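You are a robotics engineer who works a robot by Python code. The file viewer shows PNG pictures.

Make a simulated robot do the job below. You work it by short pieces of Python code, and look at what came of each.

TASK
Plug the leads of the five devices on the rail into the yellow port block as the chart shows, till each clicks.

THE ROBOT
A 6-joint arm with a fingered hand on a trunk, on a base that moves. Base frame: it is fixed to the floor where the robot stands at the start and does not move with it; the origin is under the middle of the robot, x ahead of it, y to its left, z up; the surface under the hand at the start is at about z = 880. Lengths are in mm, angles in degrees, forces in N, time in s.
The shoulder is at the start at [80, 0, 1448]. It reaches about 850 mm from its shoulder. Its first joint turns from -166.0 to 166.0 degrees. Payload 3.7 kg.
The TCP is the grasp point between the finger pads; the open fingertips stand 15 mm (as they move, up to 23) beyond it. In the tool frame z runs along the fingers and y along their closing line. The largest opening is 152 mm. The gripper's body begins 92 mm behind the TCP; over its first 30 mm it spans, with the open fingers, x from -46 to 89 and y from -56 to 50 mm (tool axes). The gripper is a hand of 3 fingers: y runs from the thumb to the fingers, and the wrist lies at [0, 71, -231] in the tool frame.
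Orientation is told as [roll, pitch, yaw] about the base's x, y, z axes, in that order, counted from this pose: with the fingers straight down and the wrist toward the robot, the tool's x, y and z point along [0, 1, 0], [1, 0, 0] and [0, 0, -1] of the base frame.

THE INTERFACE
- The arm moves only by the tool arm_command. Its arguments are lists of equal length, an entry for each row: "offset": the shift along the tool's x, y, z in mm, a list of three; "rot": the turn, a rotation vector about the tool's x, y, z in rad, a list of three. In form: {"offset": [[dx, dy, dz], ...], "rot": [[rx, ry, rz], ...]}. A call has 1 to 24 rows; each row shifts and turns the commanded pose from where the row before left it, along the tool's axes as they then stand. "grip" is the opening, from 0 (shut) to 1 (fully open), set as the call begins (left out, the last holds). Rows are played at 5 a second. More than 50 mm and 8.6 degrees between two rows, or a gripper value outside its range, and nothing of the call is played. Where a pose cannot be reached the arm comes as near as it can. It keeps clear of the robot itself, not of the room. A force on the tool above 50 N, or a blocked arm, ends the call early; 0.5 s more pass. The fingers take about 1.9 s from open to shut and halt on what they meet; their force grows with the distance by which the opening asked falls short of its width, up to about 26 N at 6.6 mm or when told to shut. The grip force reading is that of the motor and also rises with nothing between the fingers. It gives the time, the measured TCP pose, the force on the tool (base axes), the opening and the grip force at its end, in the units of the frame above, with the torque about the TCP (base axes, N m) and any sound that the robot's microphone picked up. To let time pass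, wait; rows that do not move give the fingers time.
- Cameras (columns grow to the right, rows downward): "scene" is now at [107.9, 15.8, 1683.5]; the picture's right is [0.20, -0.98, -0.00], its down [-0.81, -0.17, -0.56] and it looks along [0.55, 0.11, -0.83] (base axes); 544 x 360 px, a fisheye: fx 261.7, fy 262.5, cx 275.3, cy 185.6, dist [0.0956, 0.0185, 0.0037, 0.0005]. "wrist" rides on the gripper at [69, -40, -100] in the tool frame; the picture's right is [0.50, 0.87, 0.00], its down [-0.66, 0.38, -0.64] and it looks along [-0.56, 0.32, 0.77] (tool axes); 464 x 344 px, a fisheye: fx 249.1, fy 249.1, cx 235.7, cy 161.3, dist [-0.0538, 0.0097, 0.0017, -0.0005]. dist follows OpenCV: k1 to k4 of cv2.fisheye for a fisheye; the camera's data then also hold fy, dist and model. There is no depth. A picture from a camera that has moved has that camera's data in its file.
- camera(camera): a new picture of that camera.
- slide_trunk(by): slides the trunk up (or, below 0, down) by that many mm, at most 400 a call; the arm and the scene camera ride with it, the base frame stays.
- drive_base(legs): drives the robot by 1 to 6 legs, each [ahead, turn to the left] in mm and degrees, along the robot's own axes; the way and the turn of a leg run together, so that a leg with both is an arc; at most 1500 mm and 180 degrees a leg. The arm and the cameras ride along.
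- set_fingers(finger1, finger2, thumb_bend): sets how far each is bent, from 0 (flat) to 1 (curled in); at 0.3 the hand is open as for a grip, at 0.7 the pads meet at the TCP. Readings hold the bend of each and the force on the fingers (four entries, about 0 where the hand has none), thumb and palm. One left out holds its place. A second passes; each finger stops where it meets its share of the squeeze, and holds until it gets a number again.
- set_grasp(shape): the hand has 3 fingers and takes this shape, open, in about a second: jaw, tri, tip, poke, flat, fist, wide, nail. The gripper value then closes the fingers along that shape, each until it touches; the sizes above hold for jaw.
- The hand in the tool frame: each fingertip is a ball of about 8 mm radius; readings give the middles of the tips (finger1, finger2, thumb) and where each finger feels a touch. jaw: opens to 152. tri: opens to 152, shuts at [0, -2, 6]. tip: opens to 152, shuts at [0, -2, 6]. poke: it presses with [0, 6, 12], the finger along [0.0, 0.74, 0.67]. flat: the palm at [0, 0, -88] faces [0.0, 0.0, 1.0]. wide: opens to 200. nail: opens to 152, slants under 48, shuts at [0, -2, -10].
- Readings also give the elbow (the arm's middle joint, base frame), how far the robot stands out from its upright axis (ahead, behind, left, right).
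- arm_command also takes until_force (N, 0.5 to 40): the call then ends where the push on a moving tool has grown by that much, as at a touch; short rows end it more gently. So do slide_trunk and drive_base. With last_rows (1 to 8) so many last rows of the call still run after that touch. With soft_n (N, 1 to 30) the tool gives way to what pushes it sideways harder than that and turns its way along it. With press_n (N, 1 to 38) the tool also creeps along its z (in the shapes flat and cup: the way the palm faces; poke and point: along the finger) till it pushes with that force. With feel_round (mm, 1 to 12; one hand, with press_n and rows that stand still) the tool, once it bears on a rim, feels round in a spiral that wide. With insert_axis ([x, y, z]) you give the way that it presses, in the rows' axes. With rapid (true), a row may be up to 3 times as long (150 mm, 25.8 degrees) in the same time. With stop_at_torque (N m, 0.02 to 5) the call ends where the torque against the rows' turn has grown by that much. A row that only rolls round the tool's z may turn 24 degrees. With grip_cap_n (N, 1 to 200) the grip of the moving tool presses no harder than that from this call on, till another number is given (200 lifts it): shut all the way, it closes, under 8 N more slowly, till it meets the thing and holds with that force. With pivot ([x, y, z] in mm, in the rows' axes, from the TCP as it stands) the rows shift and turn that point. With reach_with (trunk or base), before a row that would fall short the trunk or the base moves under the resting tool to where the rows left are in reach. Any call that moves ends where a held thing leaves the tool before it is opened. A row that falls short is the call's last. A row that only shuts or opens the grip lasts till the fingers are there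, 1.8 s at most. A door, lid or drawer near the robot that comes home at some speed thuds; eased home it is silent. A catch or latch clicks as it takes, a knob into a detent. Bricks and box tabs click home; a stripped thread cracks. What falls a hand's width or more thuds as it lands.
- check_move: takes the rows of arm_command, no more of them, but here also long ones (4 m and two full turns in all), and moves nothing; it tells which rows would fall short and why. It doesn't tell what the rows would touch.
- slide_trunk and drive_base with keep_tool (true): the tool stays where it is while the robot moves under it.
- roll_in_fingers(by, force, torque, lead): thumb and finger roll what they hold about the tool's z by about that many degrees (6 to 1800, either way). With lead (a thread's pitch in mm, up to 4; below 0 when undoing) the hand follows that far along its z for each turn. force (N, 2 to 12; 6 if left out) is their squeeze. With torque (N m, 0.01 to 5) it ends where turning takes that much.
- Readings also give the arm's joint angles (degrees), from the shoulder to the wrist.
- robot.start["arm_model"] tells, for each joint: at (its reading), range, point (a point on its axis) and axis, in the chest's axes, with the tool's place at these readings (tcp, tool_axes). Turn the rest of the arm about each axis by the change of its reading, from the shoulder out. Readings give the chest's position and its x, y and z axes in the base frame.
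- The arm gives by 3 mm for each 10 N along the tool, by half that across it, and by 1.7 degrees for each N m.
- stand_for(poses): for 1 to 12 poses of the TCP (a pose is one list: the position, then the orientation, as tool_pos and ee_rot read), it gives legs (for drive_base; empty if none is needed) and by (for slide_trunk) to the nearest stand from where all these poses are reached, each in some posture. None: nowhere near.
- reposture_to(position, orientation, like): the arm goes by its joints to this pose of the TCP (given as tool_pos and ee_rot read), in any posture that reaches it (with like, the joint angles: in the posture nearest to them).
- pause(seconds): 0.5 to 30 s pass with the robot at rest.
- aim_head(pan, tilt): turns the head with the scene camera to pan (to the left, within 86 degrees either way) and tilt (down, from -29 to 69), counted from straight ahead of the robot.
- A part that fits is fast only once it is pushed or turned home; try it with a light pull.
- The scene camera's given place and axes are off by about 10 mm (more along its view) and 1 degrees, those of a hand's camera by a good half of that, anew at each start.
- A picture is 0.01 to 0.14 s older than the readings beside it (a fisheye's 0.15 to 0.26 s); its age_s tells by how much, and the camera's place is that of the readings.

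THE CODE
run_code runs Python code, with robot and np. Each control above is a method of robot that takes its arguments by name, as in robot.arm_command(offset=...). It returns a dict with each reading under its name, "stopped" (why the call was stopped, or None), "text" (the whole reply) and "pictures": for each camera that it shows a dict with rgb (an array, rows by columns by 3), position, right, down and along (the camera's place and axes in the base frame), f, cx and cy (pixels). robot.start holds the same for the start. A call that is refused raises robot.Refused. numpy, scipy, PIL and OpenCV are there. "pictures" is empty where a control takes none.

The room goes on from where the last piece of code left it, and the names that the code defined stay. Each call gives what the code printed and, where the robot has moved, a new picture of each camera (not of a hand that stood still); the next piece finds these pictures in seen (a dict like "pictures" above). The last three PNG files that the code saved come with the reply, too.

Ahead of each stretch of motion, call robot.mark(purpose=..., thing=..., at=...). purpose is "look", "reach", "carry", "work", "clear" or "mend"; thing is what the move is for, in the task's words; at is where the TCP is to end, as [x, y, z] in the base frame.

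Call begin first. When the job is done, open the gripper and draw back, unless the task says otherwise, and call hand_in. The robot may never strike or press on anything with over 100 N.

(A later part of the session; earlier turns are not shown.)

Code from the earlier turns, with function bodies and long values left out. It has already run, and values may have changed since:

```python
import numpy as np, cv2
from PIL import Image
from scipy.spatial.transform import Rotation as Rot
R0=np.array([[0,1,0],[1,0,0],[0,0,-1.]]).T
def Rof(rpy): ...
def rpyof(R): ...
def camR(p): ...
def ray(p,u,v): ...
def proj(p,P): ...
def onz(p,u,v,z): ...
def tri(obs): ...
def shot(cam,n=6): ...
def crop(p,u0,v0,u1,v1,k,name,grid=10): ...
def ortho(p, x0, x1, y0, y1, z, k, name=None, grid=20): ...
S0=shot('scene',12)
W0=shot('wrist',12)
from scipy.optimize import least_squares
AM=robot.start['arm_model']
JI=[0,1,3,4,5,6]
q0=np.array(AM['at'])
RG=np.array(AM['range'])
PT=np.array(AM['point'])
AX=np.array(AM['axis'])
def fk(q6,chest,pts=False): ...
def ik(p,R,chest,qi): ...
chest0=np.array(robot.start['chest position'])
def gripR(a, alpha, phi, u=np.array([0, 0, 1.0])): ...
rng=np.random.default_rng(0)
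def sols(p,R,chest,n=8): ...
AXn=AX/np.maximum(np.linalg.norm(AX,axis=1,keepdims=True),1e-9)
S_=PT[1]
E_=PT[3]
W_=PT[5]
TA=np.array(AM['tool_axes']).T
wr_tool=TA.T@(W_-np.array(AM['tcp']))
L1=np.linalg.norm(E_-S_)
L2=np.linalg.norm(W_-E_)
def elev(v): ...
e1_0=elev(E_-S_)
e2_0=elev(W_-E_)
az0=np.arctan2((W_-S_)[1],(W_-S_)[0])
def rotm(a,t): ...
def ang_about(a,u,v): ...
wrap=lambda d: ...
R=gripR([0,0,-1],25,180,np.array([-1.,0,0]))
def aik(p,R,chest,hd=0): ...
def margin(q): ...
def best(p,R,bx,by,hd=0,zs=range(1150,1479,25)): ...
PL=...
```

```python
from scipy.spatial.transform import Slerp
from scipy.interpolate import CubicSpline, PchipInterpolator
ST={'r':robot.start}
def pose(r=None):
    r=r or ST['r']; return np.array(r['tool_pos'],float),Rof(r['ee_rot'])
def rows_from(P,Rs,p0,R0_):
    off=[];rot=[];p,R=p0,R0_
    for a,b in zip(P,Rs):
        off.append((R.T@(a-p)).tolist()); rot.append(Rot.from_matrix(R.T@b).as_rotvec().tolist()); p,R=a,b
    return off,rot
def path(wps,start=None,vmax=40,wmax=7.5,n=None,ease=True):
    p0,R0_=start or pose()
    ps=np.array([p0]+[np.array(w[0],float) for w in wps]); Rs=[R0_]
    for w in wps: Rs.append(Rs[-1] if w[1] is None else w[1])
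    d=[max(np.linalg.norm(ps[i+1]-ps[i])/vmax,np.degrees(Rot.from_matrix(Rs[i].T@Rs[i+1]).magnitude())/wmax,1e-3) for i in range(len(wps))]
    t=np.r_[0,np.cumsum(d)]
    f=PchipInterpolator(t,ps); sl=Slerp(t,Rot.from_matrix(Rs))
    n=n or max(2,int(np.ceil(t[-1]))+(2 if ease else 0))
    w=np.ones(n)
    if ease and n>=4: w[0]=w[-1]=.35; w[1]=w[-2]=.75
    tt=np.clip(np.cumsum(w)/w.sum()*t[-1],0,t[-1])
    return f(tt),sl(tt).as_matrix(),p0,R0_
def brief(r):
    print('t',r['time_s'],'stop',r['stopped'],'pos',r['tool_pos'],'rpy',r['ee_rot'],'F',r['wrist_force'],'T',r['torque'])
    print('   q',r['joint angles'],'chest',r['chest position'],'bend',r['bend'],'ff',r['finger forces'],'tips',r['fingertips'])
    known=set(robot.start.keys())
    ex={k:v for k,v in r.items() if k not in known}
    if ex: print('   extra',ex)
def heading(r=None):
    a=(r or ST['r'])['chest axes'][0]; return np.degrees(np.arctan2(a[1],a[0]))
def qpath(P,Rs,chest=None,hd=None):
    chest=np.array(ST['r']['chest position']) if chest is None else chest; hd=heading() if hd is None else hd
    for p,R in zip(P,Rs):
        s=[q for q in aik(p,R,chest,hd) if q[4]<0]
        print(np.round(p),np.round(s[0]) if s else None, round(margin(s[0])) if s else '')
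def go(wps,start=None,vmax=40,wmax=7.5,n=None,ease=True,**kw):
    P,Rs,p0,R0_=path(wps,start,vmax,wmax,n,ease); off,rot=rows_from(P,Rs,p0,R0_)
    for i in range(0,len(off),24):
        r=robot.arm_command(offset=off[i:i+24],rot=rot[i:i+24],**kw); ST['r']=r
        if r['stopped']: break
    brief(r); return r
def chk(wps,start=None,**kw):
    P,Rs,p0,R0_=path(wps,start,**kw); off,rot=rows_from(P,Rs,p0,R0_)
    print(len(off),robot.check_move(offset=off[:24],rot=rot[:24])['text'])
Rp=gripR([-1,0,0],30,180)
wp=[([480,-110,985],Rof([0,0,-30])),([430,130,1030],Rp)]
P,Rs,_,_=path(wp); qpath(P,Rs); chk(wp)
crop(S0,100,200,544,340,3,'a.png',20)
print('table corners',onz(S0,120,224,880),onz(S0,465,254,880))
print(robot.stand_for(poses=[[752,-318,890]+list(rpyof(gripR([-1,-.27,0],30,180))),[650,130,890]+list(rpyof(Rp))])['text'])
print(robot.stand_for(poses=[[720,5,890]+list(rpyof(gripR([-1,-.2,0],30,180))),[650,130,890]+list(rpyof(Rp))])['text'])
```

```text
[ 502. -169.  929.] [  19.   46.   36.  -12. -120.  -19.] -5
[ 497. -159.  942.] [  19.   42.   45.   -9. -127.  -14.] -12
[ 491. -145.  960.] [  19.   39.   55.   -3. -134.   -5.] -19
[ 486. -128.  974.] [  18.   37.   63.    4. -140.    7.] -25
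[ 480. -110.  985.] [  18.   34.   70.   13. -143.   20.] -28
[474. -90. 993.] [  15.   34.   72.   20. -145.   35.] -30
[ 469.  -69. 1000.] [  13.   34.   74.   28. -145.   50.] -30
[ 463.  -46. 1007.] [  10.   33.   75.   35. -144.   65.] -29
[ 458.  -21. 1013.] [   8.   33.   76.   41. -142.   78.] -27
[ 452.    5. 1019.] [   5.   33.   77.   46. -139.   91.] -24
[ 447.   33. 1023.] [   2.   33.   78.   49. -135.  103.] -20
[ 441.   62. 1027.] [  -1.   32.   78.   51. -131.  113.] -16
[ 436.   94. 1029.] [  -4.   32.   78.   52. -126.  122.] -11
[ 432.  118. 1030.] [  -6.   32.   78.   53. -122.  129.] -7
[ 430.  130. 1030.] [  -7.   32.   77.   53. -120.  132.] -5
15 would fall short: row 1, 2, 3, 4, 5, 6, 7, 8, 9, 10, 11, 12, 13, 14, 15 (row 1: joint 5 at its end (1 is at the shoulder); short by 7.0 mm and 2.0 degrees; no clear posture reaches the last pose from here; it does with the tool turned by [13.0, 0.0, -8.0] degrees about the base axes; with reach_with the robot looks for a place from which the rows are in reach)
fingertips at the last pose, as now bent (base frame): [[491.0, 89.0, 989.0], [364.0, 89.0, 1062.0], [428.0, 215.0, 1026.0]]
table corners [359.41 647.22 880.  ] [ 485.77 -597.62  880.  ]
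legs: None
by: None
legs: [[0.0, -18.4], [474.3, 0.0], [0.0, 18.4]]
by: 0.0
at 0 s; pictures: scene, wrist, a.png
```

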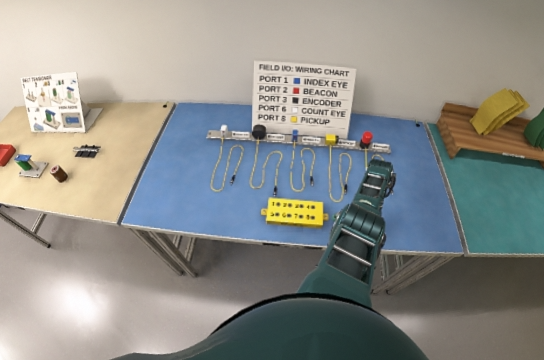

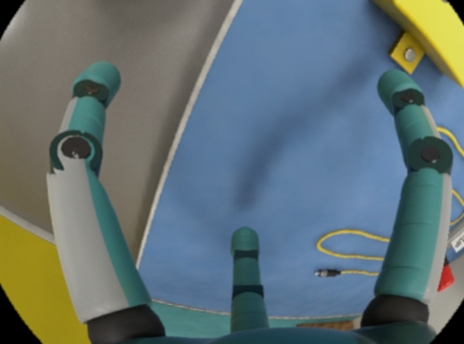

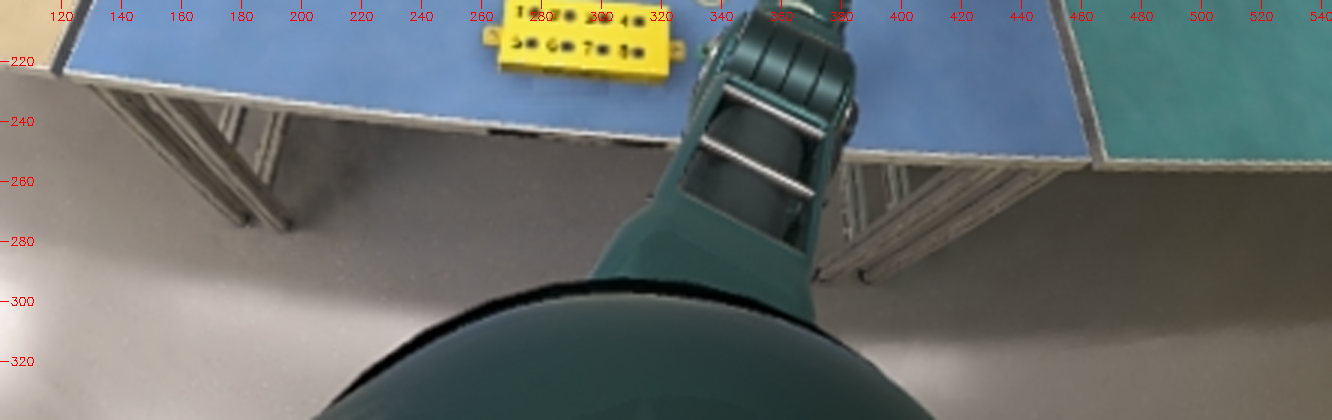

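```python
robot.mark(purpose='reach',thing='plug of the encoder lead',at=[650,130,895])
r=robot.set_fingers(finger1=0.685,finger2=0.685,thumb_bend=0.52); ST['r']=r; brief(r); print(r['text'])
W1=shot('wrist',8); r1=r
def tool_cam(p,r):
    t,R=pose(r); q=dict(p); q['position']=R.T@(p['position']-t)
    for k in ('right','down','along'): q[k]=R.T@p[k]
    return q
C=tool_cam(W1,r); print(C['position'],C['right'],C['down'],C['along'])
im=crop(W1,0,0,464,344,3,None,20)
for tp in r['fingertips']:
    u,v=proj(C,tp); rad=8*249/np.linalg.norm(np.array(tp)-C['position']); cv2.circle(im,(int((u+.5)*3),int((v+.5)*3)),int(rad*3),(255,0,0),1)
Image.fromarray(im).save('a.png')
im=crop(W0,0,0,464,344,3,None,20)
for tp in robot.start['fingertips']:
    u,v=proj(C,tp); rad=8*249/np.linalg.norm(np.array(tp)-C['position']); cv2.circle(im,(int((u+.5)*3),int((v+.5)*3)),int(rad*3),(255,0,0),1)
Image.fromarray(im).save('b.png')
print('feet',onz(S0,194,275,0),onz(S0,372,292,0))
```

```text
t 1.3 stop None pos [503.7, -173.7, 922.1] rpy [0.0, 0.0, 0.0] F [-0.2, 0.3, -0.1] T [-0.03, -0.01, -0.01]
   q [19.3, 47.8, 0.0, 29.6, -13.6, -115.2, -20.9] chest [-0.3, 0.4, 1446.3] bend [0.61, 0.61, 0.53] ff [0.0, 0.0, 0.1, 0.0, 0.1, 0.0] tips [[19.9, 11.4, 9.5], [-20.0, 12.3, 8.5], [0.9, -46.9, 9.0]]
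   extra {'mean force': [-0.26, 0.03, 0.15]}
time_s: 1.3
tool_pos: [503.7, -173.7, 922.1]
ee_rot: [0.0, 0.0, 0.0]
wrist_force: [-0.2, 0.3, -0.1]
mean force: [-0.26, 0.03, 0.15]
torque: [-0.03, -0.01, -0.01]
opening: 47.5
finger_force: 0.0
shape: fingers
bend: [0.61, 0.61, 0.53]
finger forces: [0.0, 0.0, 0.1, 0.0, 0.1, 0.0]
fingertips: [[19.9, 11.4, 9.5], [-20.0, 12.3, 8.5], [0.9, -46.9, 9.0]]
joint angles: [19.3, 47.8, 0.0, 29.6, -13.6, -115.2, -20.9]
elbow: [339.7, -89.7, 1244.7]
trunk travel left (down, up): [-808.0, 32.0]
robot x, y, heading: [-3.1, 0.8, 0.1]
stands out: [634.0, 268.0, 304.0, 304.0]
chest position: [-0.3, 0.4, 1446.3]
chest axes: [[1.0, 0.0, -0.0001], [0.0, 1.0, 0.0001], [0.0001, -0.0001, 1.0]]
head pan, tilt: [11.5, 56.0]
[  69.7  -39.  -101.2] [ 0.5   0.87 -0.  ] [-0.66  0.38 -0.64] [-0.56  0.32  0.76]
feet [420.1  624.99   0.  ] [ 535.08 -533.73    0.  ]
at 1 s; pictures: scene, wrist, a.png, b.png
```

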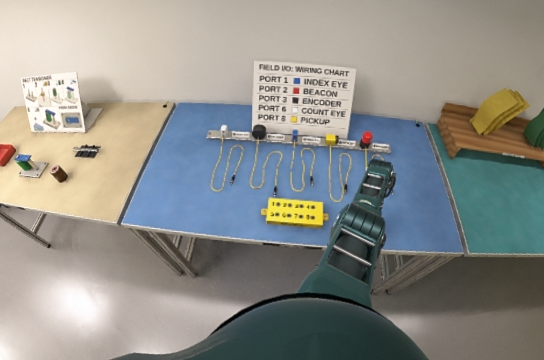

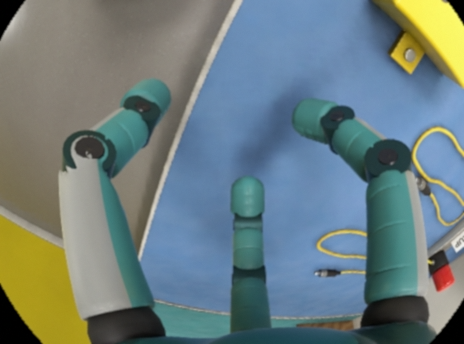

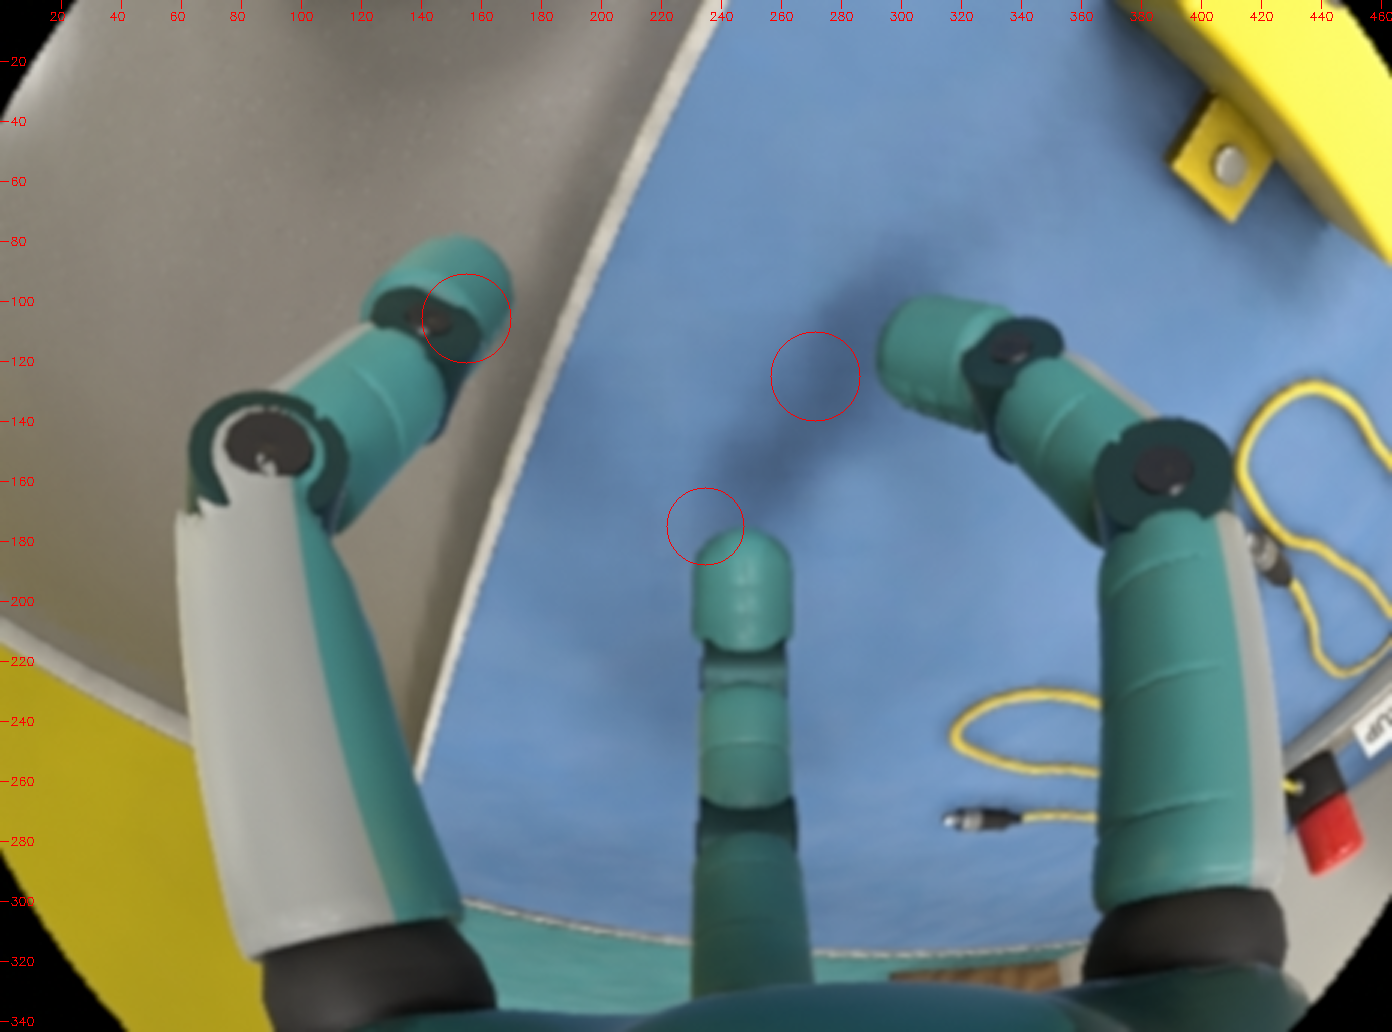

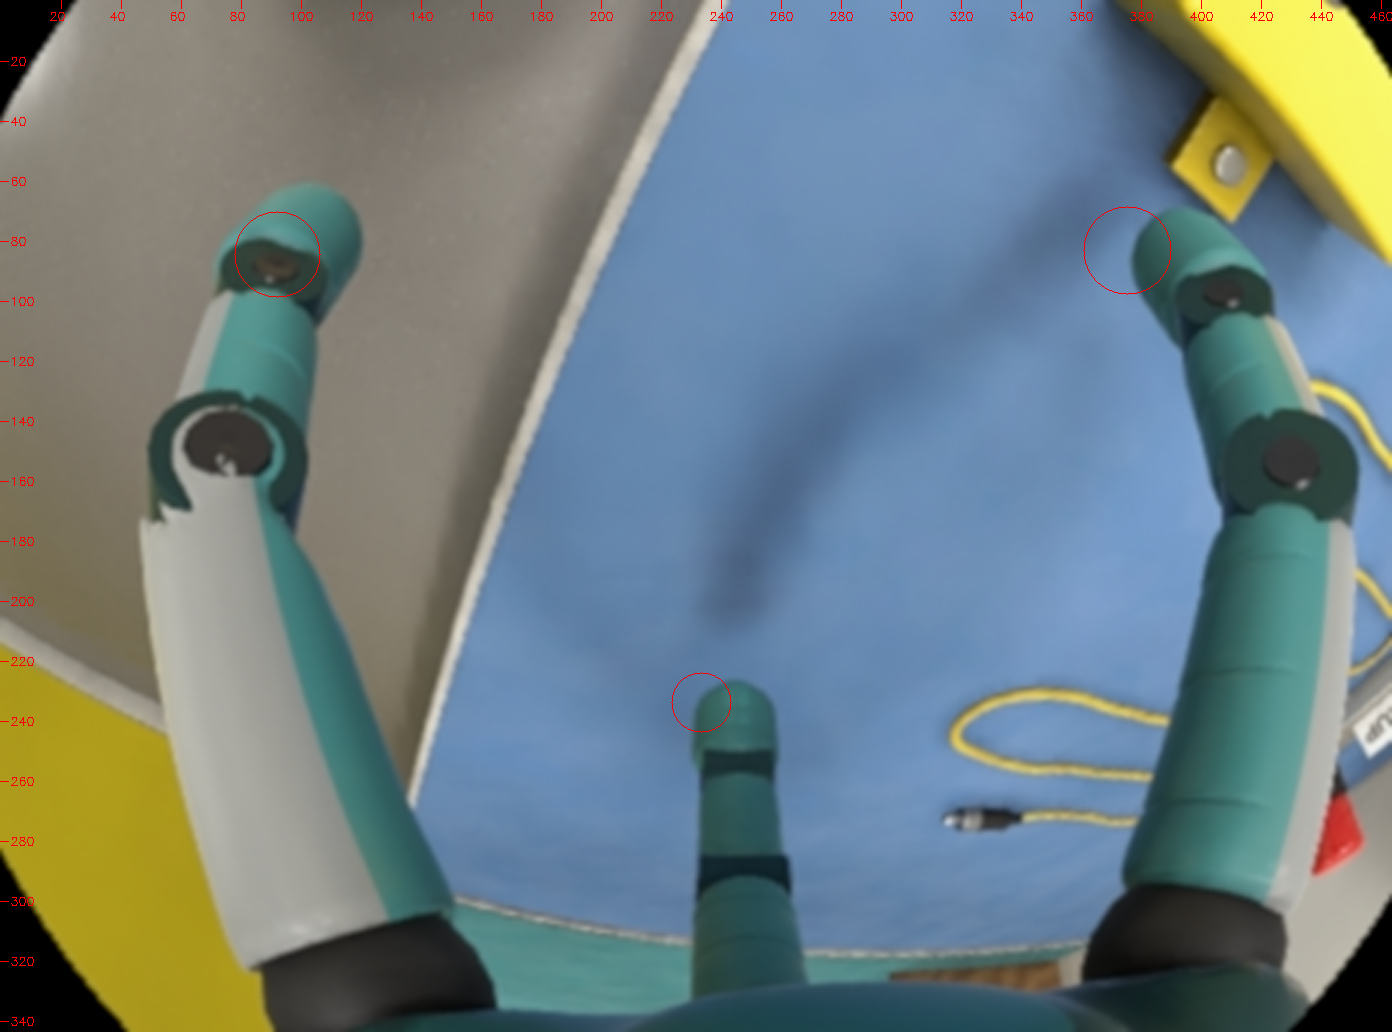

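```python
r=robot.pause(seconds=0.6); ST['r']=r; brief(r)
W1=shot('wrist',8); r1=r
C=tool_cam(W1,r)
im=crop(W1,0,0,464,344,3,None,20)
for tp in r['fingertips']:
    u,v=proj(C,tp); rad=8*249/np.linalg.norm(np.array(tp)-C['position']); cv2.circle(im,(int((u+.5)*3),int((v+.5)*3)),int(rad*3),(255,0,0),1)
Image.fromarray(im).save('a.png')
x=robot.camera(camera='wrist'); print(x.keys(), x['text'])
```

```text
t 1.9 stop None pos [503.7, -173.7, 922.1] rpy [0.0, 0.0, 0.0] F [0.3, -0.1, 0.9] T [-0.05, 0.01, 0.02]
   q [19.3, 47.8, 0.0, 29.6, -13.6, -115.2, -20.9] chest [-0.3, 0.4, 1446.3] bend [0.67, 0.67, 0.52] ff [0.1, 0.1, 0.0, 0.0, 0.0, 0.0] tips [[10.6, 5.4, 6.6], [-10.8, 6.1, 7.1], [0.4, -42.1, 6.2]]
   extra {'mean force': [-0.12, 0.3, 0.13]}
dict_keys(['stopped', 'text', 'taken', 'pictures']) taken
at 2 s; pictures: scene, wrist, a.png
```

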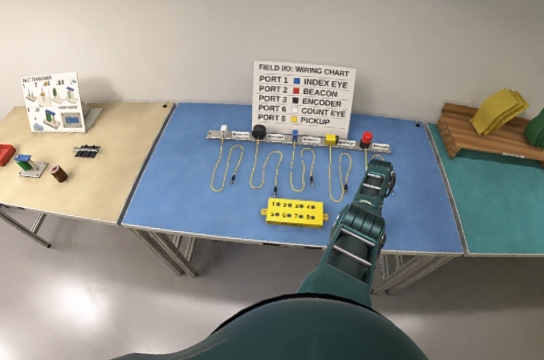

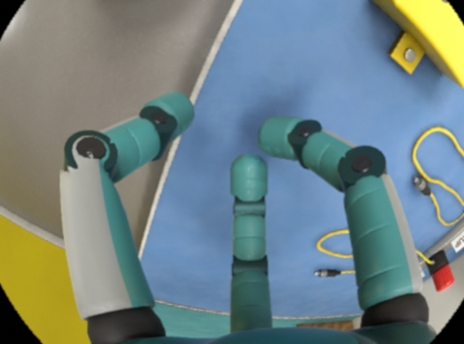

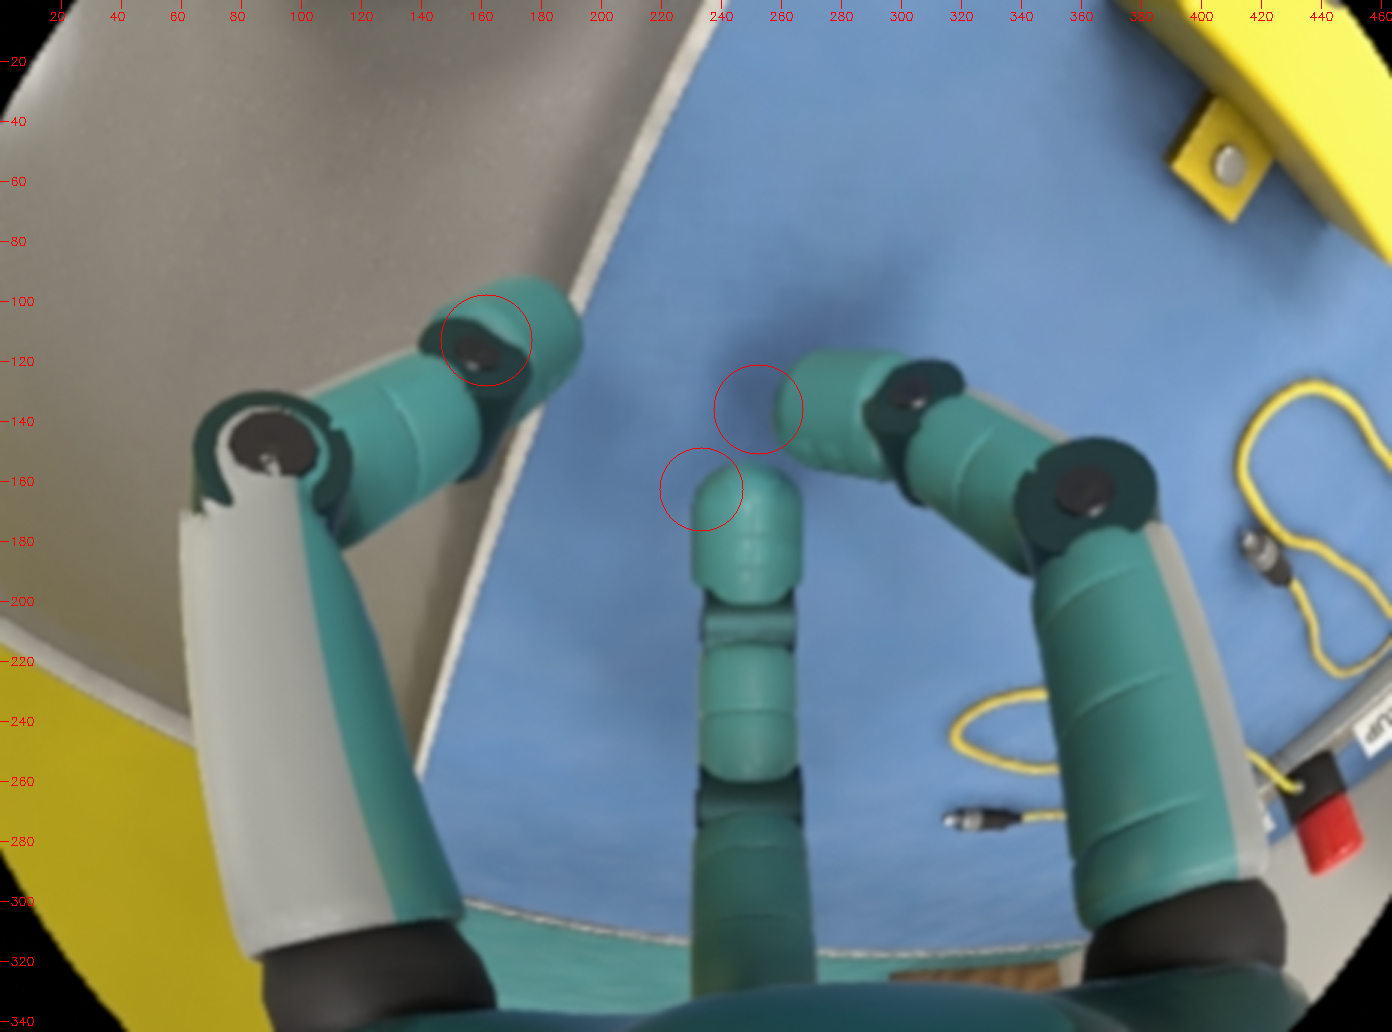

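```python
Cn={'position':np.array([69.,-40,-100])}
C0=tool_cam(W1,r1)
def mkcam(x,base=C0):
    q=dict(base); q['position']=base['position']+x[:3]; Rr=Rot.from_rotvec(np.radians(x[3:6])).as_matrix()
    for k in ('right','down','along'): q[k]=Rr@base[k]
    return q
tipobs=[([72.8,42.1,6],(392,84)),([-72.8,42.1,6],(244.5,237.5)),([0,-84.2,6],(105,76)),([10.7,6,6.5],(273.5,136.5)),([-10.7,6,6.5],(248.7,168.5)),([0,-42,6.3],(177.5,108))]
def f(x):
    c=mkcam(x); return np.r_[np.concatenate([(proj(c,P)-uv)/1.5 for P,uv in tipobs]),x[:3]/6,x[3:]/.6]
res=least_squares(f,np.zeros(6)); XC=res.x; print(XC,res.fun*1.5)
Cc=mkcam(XC); print(Cc['position'])
def onplane(c,u,v,n,d):
    n=np.array(n,float);dd=ray(c,u,v); return c['position']+dd*(d-n@c['position'])/(n@dd)
e=np.array([np.cos(np.pi/6),.5,0]); n1=np.array([.5,-np.cos(np.pi/6),0])
for nm,uv,w in [('open dist',(407,97.5),8.5),('open mid',(430,153.5),10),('shut dist',(303.5,131),8.5),('shut mid',(361,163),10),('base',(394,305),5)]:
    X=onplane(Cc,*uv,n1,w); print('f1',nm,X@e,X[2])
for nm,uv,w in [('open dist',(91,88.5),8.5),('open mid',(76,147.5),10),('half dist',(158,117.5),8.5),('half mid',(91,147),10)]:
    X=onplane(Cc,*uv,[1,0,0],w); print('th',nm,-X[1],X[2])
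W1=shot('wrist',8)
crop(W1,130,80,390,230,5,'a.png')
```

```text
[-8.26 -5.94  2.22  0.75  0.57 -0.58] [ 1.27  1.12  0.51 -0.62 -1.23  0.93 -1.38 -0.14  0.92 -4.51  0.05  2.46 -2.07 -1.49  0.56  1.87  1.42 -1.44]
[ 61.44 -44.94 -98.98]
f1 open dist 77.2337705900386 -19.400682703719255
f1 open mid 65.9084825966732 -52.2466360947367
f1 shut dist 28.61093914937341 -12.041619317249072
f1 shut mid 43.002551754167285 -43.30570976968953
f1 base 37.806103273848585 -88.41265172743987
th open dist 78.46811749981649 -20.450557442006527
th open mid 66.20088223783047 -52.29562849075347
th half dist 48.322943398970395 -19.2905301524397
th half mid 62.37344940474044 -49.53524635136737
at 2 s; pictures: a.png
```

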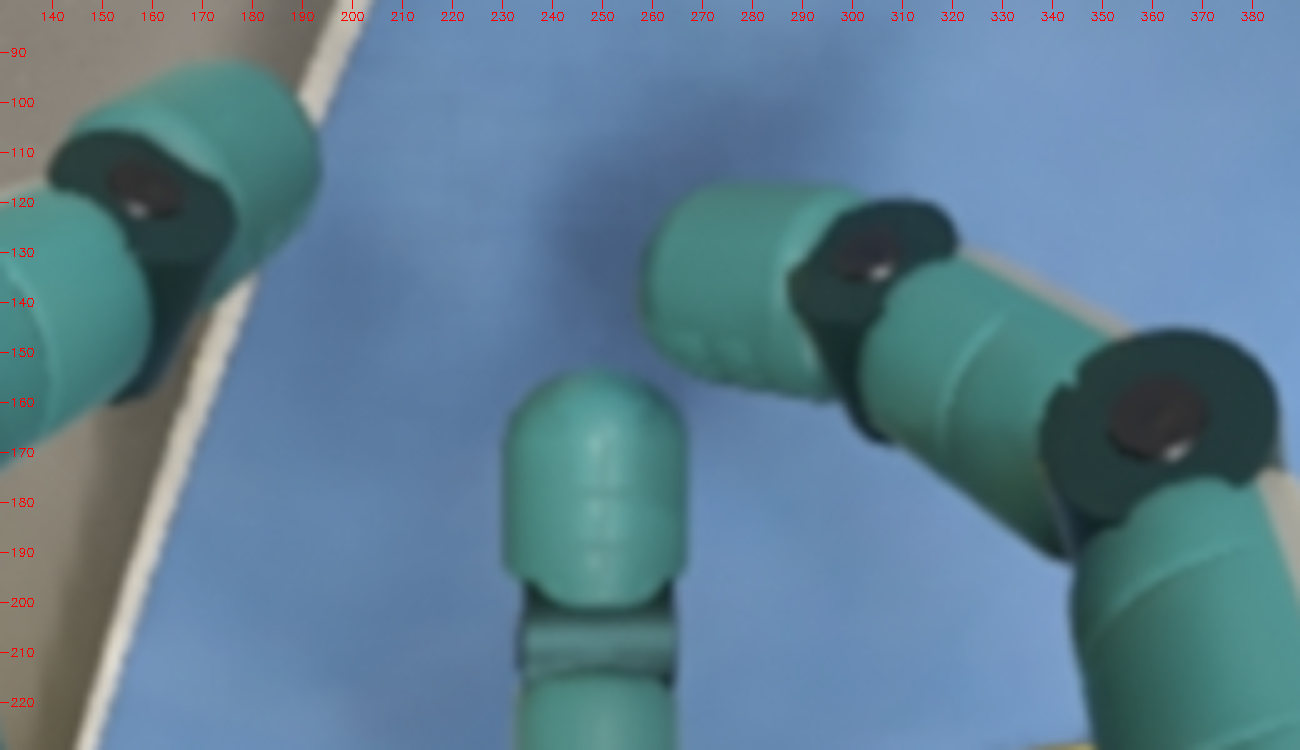

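```python
def best2(p,R,bx,by,hd=0,zs=range(1150,1479,20),up=25):
    b=(-99,None)
    for z in zs:
        ms=[]
        for dz in (0,up):
            s=[q for q in aik(p+[0,0,dz],R,np.array([bx,by,z]),hd) if q[4]<0]
            ms.append(min(margin(s[0]),s[0][2]-12) if s else -99)
        if min(ms)>b[0]: b=(min(ms),z)
    return b
for bx,by in [(240,0),(240,-100),(240,-200),(280,-60)]:
  print('base',bx,by)
  for phi,al in [(180,30),(0,30),(120,30),(60,30),(150,42),(30,42)]:
    s=''
    for k,(p,a) in PL.items():
        m,z=best2(np.r_[p,890.],gripR(a,al,phi),bx,by); s+=f' {k} {m:3.0f}@{z}'
    for pt in ([580,68,930],[545,-15,930]):
        m,z=best2(np.array(pt,float),gripR([0,0,-1],al,phi,np.array([-1.,0,0])),bx,by); s+=f' ins {m:3.0f}@{z}'
    print('  ',phi,al,s)
```

```text
base 240 0
   180 30  black  12@1470 blue  -7@1370 yellow -11@1350 red -99@None white  24@1390 ins  28@1470 ins   6@1470
   0 30  black  -1@1450 blue   7@1410 yellow  11@1410 red  23@1270 white -27@1230 ins  10@1470 ins  14@1470
   120 30  black   8@1470 blue  30@1470 yellow  26@1470 red   3@1170 white   7@1270 ins  27@1450 ins   1@1270
   60 30  black  22@1470 blue  14@1470 yellow   8@1470 red  14@1210 white  19@1410 ins  22@1350 ins  -6@1470
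   150 42  black  19@1450 blue   2@1350 yellow  -2@1330 red -99@None white  11@1370 ins  28@1470 ins  15@1470
   30 42  black   7@1430 blue  13@1390 yellow  14@1370 red  -1@1230 white -17@1210 ins  18@1470 ins  27@1470
base 240 -100
   180 30  black  17@1450 blue   0@1370 yellow   2@1410 red -99@None white  25@1290 ins  23@1410 ins  24@1470
   0 30  black -12@1370 blue  -1@1370 yellow   3@1410 red  21@1350 white -99@None ins  -0@1470 ins  -3@1470
   120 30  black  -3@1270 blue  21@1470 yellow  26@1470 red  15@1350 white  14@1230 ins  44@1470 ins  31@1470
   60 30  black  26@1470 blue  26@1470 yellow  19@1470 red   6@1230 white   7@1250 ins  17@1270 ins   6@1270
   150 42  black  22@1410 blue   9@1350 yellow   5@1370 red -99@None white   0@1270 ins  23@1470 ins  13@1390
   30 42  black  -3@1350 blue   3@1330 yellow  11@1390 red   9@1310 white -99@None ins   7@1470 ins   4@1470
base 240 -200
   180 30  black  21@1370 blue   5@1330 yellow   6@1410 red -21@1250 white -99@None ins  22@1350 ins  12@1350
   0 30  black -28@1170 blue -16@1250 yellow  -3@1390 red  15@1370 white -99@None ins  -3@1470 ins  -8@1470
   120 30  black   4@1250 blue  10@1450 yellow  13@1470 red  21@1410 white -99@None ins  50@1410 ins  40@1410
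   60 30  black  18@1390 blue  25@1410 yellow  29@1470 red  -2@1230 white -99@None ins  19@1170 ins  11@1230
   150 42  black  14@1350 blue   9@1290 yellow  14@1390 red -10@1230 white -99@None ins  24@1470 ins  33@1470
   30 42  black -99@None blue  -9@1210 yellow   5@1370 red  17@1350 white -99@None ins   3@1470 ins  -0@1150
base 280 -60
   180 30  black  15@1470 blue   6@1450 yellow   1@1450 red -31@1170 white  29@1390 ins   8@1350 ins -19@1470
   0 30  black  -6@1450 blue   6@1450 yellow  11@1470 red  27@1390 white -31@1190 ins  -7@1470 ins -14@1470
   120 30  black  -2@1470 blue  22@1470 yellow  23@1470 red  17@1390 white  13@1310 ins  34@1430 ins -20@1170
   60 30  black  18@1470 blue  21@1470 yellow  13@1470 red  10@1290 white  16@1390 ins   7@1250 ins -12@1190
   150 42  black  24@1470 blue   8@1410 yellow   9@1430 red -21@1150 white   7@1390 ins  29@1470 ins -23@1470
   30 42  black   2@1430 blue  12@1430 yellow  17@1450 red   8@1370 white -21@1170 ins  -1@1470 ins -10@1470
at 2 s; pictures: none, as the robot has not moved
```

```python
def fkh(q,chest,hd):
    p,R,P=fk(q,np.zeros(3),True); H=rotm([0,0,1],np.radians(hd)); return H@p+chest,H@R,P@H.T+chest
def qof(p,R,chest=None,hd=None):
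    chest=np.array(ST['r']['chest position']) if chest is None else np.array(chest,float); hd=heading() if hd is None else hd
    s=[q for q in aik(np.array(p,float),R,chest,hd) if q[4]<0]; return s[0] if s else None
def jpath(goals,chest=None,hd=None,start=None,N=40):
    chest=np.array(ST['r']['chest position']) if chest is None else np.array(chest,float); hd=heading() if hd is None else hd
    p0,R0_=start or pose()
    qs=np.array([qof(p0,R0_,chest,hd)]+[qof(p,R,chest,hd) for p,R in goals])
    t=np.r_[0,np.cumsum(np.linalg.norm(np.diff(qs,axis=0)*[3,3,2,1,1,.7],axis=1))]
    f=PchipInterpolator(t,qs)
    return [fkh(f(s),chest,hd)[:2] for s in np.linspace(0,t[-1],N+1)[1:]]
for al in (0,10,20):
    for z in (960,990):
        q=qof([410,200,z],gripR([-1,-.09,0],al,180)); print(al,z,np.round(q),margin(q))
g=[([410,200,980],gripR([-1,-.09,0],15,180))]
wp=jpath(g); P,Rs,_,_=path(wp); qpath(P,Rs)
for p,R in zip(P,Rs): print(np.round(rpyof(R)),end=' ')
```

```text
0 960 [-21.  12. 101.  39. -98. 117.] 16.98059816624321
0 990 [ -21.   14.  106.   39. -103.  121.] 12.187787944566963
10 960 [ -19.   18.   91.   42. -103.  120.] 12.160648057799804
10 990 [ -19.   20.   96.   43. -107.  124.] 7.7549207445573956
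20 960 [ -18.   25.   79.   45. -106.  122.] 9.17203064171656
20 990 [ -18.   25.   84.   47. -110.  127.] 4.984974075073893
[ 510. -168.  921.] [  19.   47.   31.  -12. -115.  -18.] 0
[ 524. -156.  920.] [  17.   46.   34.  -10. -115.  -11.] 0
[ 539. -138.  919.] [  14.   44.   38.   -6. -114.   -1.] 1
[ 551. -118.  919.] [  12.   43.   42.   -2. -114.    9.] 1
[560. -95. 921.] [   9.   41.   46.    2. -113.   19.] 2
[564. -70. 923.] [   6.   39.   50.    7. -113.   30.] 2
[564. -43. 926.] [   3.   37.   55.   11. -112.   40.] 3
[558. -13. 930.] [   0.   35.   59.   15. -111.   51.] 4
[548.  19. 934.] [  -3.   33.   64.   20. -111.   63.] 4
[533.  52. 938.] [  -6.   31.   68.   24. -110.   74.] 5
[513.  85. 944.] [  -8.   29.   73.   29. -110.   85.] 5
[491. 117. 951.] [ -11.   27.   77.   33. -109.   95.] 6
[467. 146. 959.] [ -14.   26.   81.   37. -108.  105.] 7
[441. 173. 968.] [ -16.   24.   84.   41. -108.  114.] 7
[420. 192. 976.] [ -18.   23.   87.   43. -108.  121.] 7
[410. 200. 980.] [ -19.   22.   88.   45. -107.  124.] 8
[-1. -1. -2.] [-3. -4. -6.] [ -5.  -8. -12.] [ -6. -11. -18.] [ -6. -14. -25.] [ -6. -16. -32.] [ -5. -17. -39.] [ -3. -17. -47.] [ -3. -16. -54.] [ -2. -14. -61.] [ -3. -11. -67.] [ -5.  -8. -72.] [ -7.  -5. -77.] [-11.  -3. -81.] [-14.  -1. -84.] [-15.   0. -85.]
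at 2 s; pictures: none, as the robot has not moved
```

```python
g=[([525,-120,975],Rof([-5,-24,-20])),([515,60,1000],Rof([0,-20,-60])),([410,200,980],gripR([-1,-.09,0],15,180))]
for p,R in g: print(qof(p,R))
wp=jpath(g); P,Rs,_,_=path(wp); qpath(P,Rs); chk(wp)
```

```text
[  12.18   25.38   85.52   -2.06 -127.35    9.49]
[  -9.3    26.66   89.46   22.03 -121.5    80.03]
[ -18.74   22.13   88.47   44.72 -107.42  124.36]
[ 507. -174.  923.] [  19.   44.   38.  -14. -118.  -21.] -3
[ 511. -170.  929.] [  19.   38.   52.  -13. -121.  -18.] -6
[ 513. -160.  940.] [  18.   32.   66.  -10. -124.  -13.] -9
[ 516. -146.  954.] [  16.   28.   76.   -8. -126.   -5.] -11
[ 521. -129.  969.] [  13.   26.   84.   -4. -127.    4.] -12
[ 531. -107.  980.] [  10.   25.   86.    0. -127.   16.] -12
[539. -77. 989.] [   6.   26.   88.    4. -126.   29.] -11
[542. -43. 995.] [   2.   26.   88.    9. -125.   43.] -10
[538.  -8. 998.] [  -2.   26.   89.   13. -124.   56.] -9
[ 529.   28. 1000.] [  -6.   27.   89.   18. -123.   69.] -8
[ 515.   61. 1000.] [  -9.   27.   89.   22. -121.   80.] -6
[497.  92. 997.] [ -12.   26.   89.   27. -119.   91.] -4
[477. 121. 991.] [ -14.   25.   89.   31. -117.  100.] -2
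[456. 148. 985.] [ -16.   24.   89.   36. -114.  109.] 1
[434. 174. 982.] [ -17.   23.   89.   40. -111.  116.] 4
[418. 192. 980.] [ -18.   23.   89.   43. -108.  122.] 7
[410. 200. 980.] [ -19.   22.   88.   45. -107.  124.] 8
17 would fall short: row 2, 3, 4, 5, 6, 7, 8, 9, 10, 11, 12, 13, 14, 15, 16 (row 2: joint 5 at its end (1 is at the shoulder); short by 7.0 mm and 5.0 degrees; another posture of the arm reaches the last pose; with reach_with the robot looks for a place from which the rows are in reach)
fingertips at the last pose, as now bent (base frame): [[420.0, 195.0, 971.0], [399.0, 193.0, 977.0], [405.0, 242.0, 975.0]]
at 2 s; pictures: scene, wrist
```

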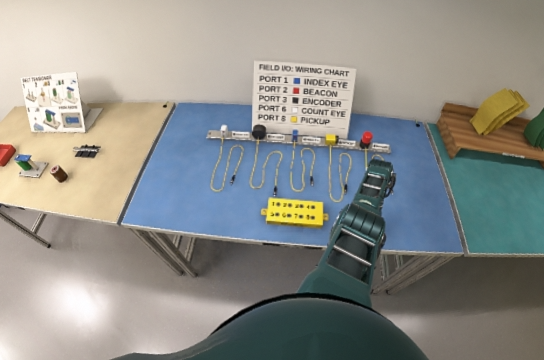

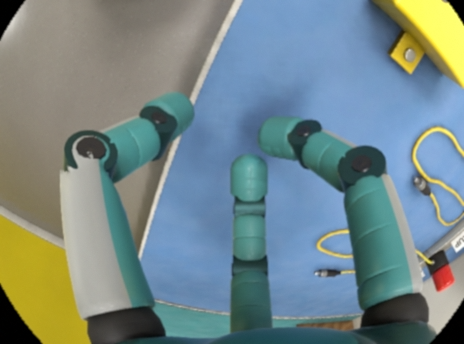

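```python
ch=np.array(ST['r']['chest position'])
g=[]
for q in ([13,40,55,-4,-112,5],[-2,34,72,14,-110,60]):
    p,R,_=fkh(np.array(q,float),ch,0); print(p,rpyof(R)); g.append((p,R))
g.append(([410,200,980],gripR([-1,-.09,0],15,180)))
wp=jpath(g); P,Rs,_,_=path(wp); qpath(P,Rs); chk(wp)
```

```text
[ 594.95 -144.11  956.73] [ -5.91 -23.31 -15.81]
[596.36  -6.11 984.09] [  4.13 -26.53 -55.93]
[ 513. -174.  924.] [  19.   47.   32.  -13. -115.  -20.] 0
[ 532. -173.  928.] [  18.   46.   37.  -12. -114.  -16.] 1
[ 556. -169.  936.] [  17.   44.   43.  -10. -113.  -11.] 2
[ 577. -160.  946.] [  15.   42.   49.   -7. -113.   -4.] 2
[ 593. -146.  955.] [  13.   40.   54.   -4. -112.    4.] 3
[ 605. -128.  964.] [  11.   39.   59.   -1. -112.   13.] 3
[ 612. -106.  972.] [   8.   38.   62.    2. -111.   23.] 4
[614. -81. 978.] [   5.   37.   65.    5. -111.   33.] 4
[611. -54. 982.] [   2.   36.   68.    8. -111.   43.] 4
[603. -24. 984.] [  -0.   35.   70.   12. -110.   54.] 5
[590.   8. 984.] [  -3.   33.   73.   16. -110.   65.] 5
[572.  41. 982.] [  -6.   32.   76.   20. -109.   75.] 6
[551.  72. 980.] [  -8.   30.   79.   24. -109.   84.] 6
[527. 101. 978.] [ -11.   29.   81.   28. -109.   93.] 6
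[501. 128. 976.] [ -13.   27.   83.   32. -108.  101.] 7
[473. 153. 976.] [ -15.   26.   85.   36. -108.  109.] 7
[444. 177. 977.] [ -17.   24.   87.   40. -108.  116.] 7
[421. 193. 979.] [ -18.   23.   88.   43. -108.  122.] 7
[410. 200. 980.] [ -19.   22.   88.   45. -107.  124.] 8
19 every row is in reach
fingertips at the last pose, as now bent (base frame): [[420.0, 195.0, 971.0], [398.0, 193.0, 977.0], [405.0, 242.0, 975.0]]
at 2 s; pictures: scene, wrist
```

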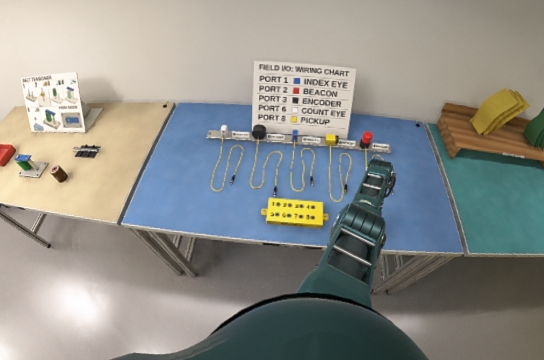

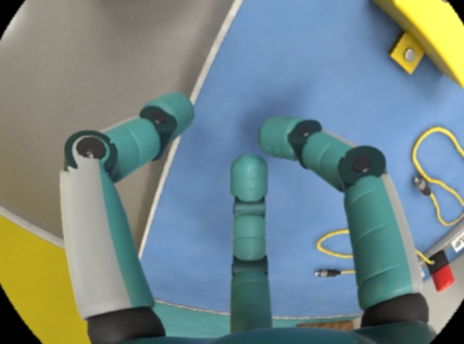

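```python
robot.mark(purpose='reach',thing='plug of the encoder lead',at=[650,130,895])
pm,Rm,_=fkh(np.array([-6,32,76,20,-109,75.]),ch,0)
r=go(jpath([g[0],(pm,Rm)]))
VIEWS={'w0':(W1,r1)}
def look(name,n=6,settle=0.5):
    if settle: 
        r=robot.pause(seconds=settle); ST['r']=r
    w=shot('wrist',n); VIEWS[name]=(w,ST['r']); return w
w=look('w1'); brief(ST['r'])
crop(w,0,0,464,344,3,'a.png',20)
```

```text
t 5.0 stop None pos [575.0, 41.7, 983.3] rpy [5.2, -21.6, -65.2] F [0.1, -0.7, -0.3] T [0.01, 0.02, 0.01]
   q [-6.1, 32.0, 0.0, 75.7, 19.9, -108.8, 75.0] chest [-0.4, 0.5, 1446.3] bend [0.67, 0.67, 0.52] ff [0.0, 0.1, 0.1, 0.0, 0.0, 0.0] tips [[10.6, 5.4, 6.6], [-10.8, 6.1, 7.1], [0.4, -42.1, 6.2]]
   extra {"joints allow a turn about the tool's z of": [100.0, -10.0]}
t 5.5 stop None pos [575.1, 41.5, 983.6] rpy [5.3, -21.6, -65.2] F [0.7, -0.4, -0.4] T [0.02, -0.01, -0.01]
   q [-6.1, 32.1, 0.0, 75.8, 19.9, -108.8, 74.9] chest [-0.3, 0.6, 1446.3] bend [0.67, 0.67, 0.52] ff [0.0, 0.0, 0.0, 0.1, 0.0, 0.0] tips [[10.6, 5.4, 6.6], [-10.8, 6.1, 7.1], [0.4, -42.1, 6.2]]
   extra {'mean force': [0.1, 0.08, -0.2]}
at 5 s; pictures: scene, wrist, a.png
```

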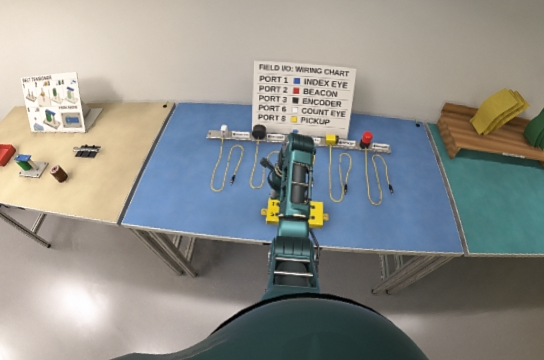

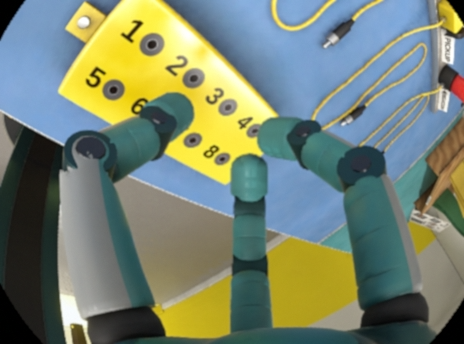

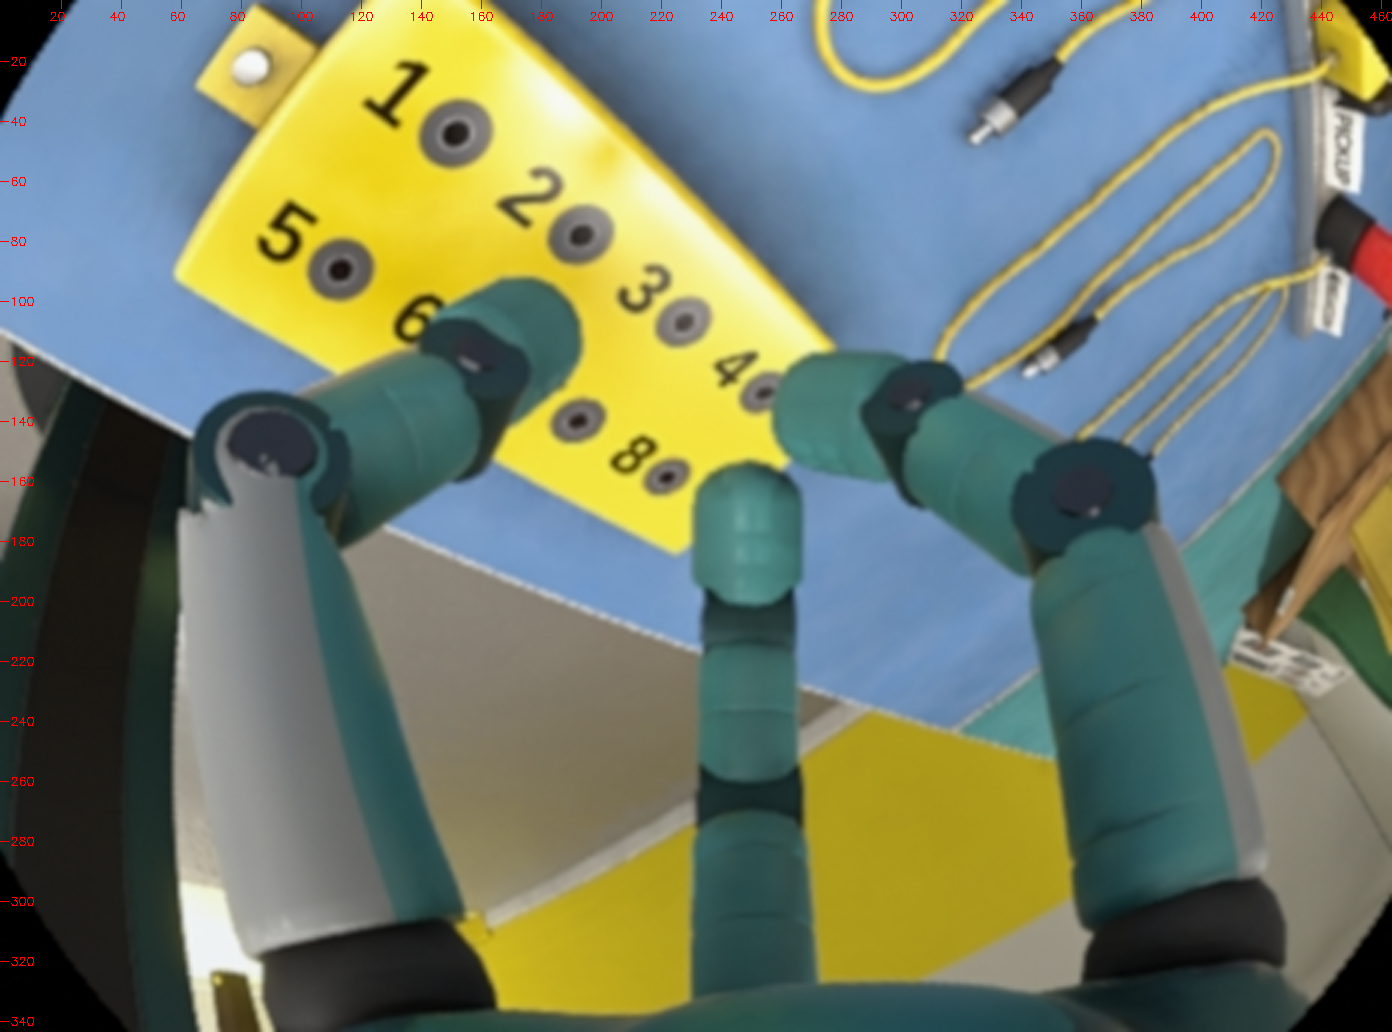

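```python
def wcam(name_or_r,x=None):
    w,r=VIEWS[name_or_r] if isinstance(name_or_r,str) else name_or_r
    c=mkcam(XC if x is None else x); t,R=pose(r); q=dict(c); q['rgb']=w['rgb']; q['position']=t+R@c['position']
    for k in ('right','down','along'): q[k]=R@c[k]
    return q
crop(w,310,5,370,60,18,'a.png',5)
crop(w,90,20,270,170,7,'b.png')
c=wcam('w1'); print(c['position'])
ortho(c,660,770,-40,50,886,10,'c.png',10)
S1=shot('scene',6)
print(tri([(wcam('w0'),409.5,54)]+[(S0,326,216.5)]))
for z in (900,905,910,915):
    a=onz(c,151.2,43.8,z);b=onz(c,221.5,158.3,z); print(z,a,b,np.linalg.norm(a-b),np.hypot(120,40))
```

```text
[ 588.71  136.09 1063.96]
(array([542.21, -75.42, 903.7 ]), [array([ -6.2, -13. ]), array([ 1.3, -1.9])])
900 [564.79  93.23 900.  ] [536.24 -35.8  900.  ] 132.15374727208552 126.49110640673517
905 [565.52  94.54 905.  ] [537.84 -30.56 905.  ] 128.12378786194554 126.49110640673517
910 [566.25  95.84 910.  ] [539.44 -25.32 910.  ] 124.09382845180562 126.49110640673517
915 [566.98  97.15 915.  ] [541.04 -20.08 915.  ] 120.0638690416657 126.49110640673517
at 5 s; pictures: a.png, b.png, c.png
```

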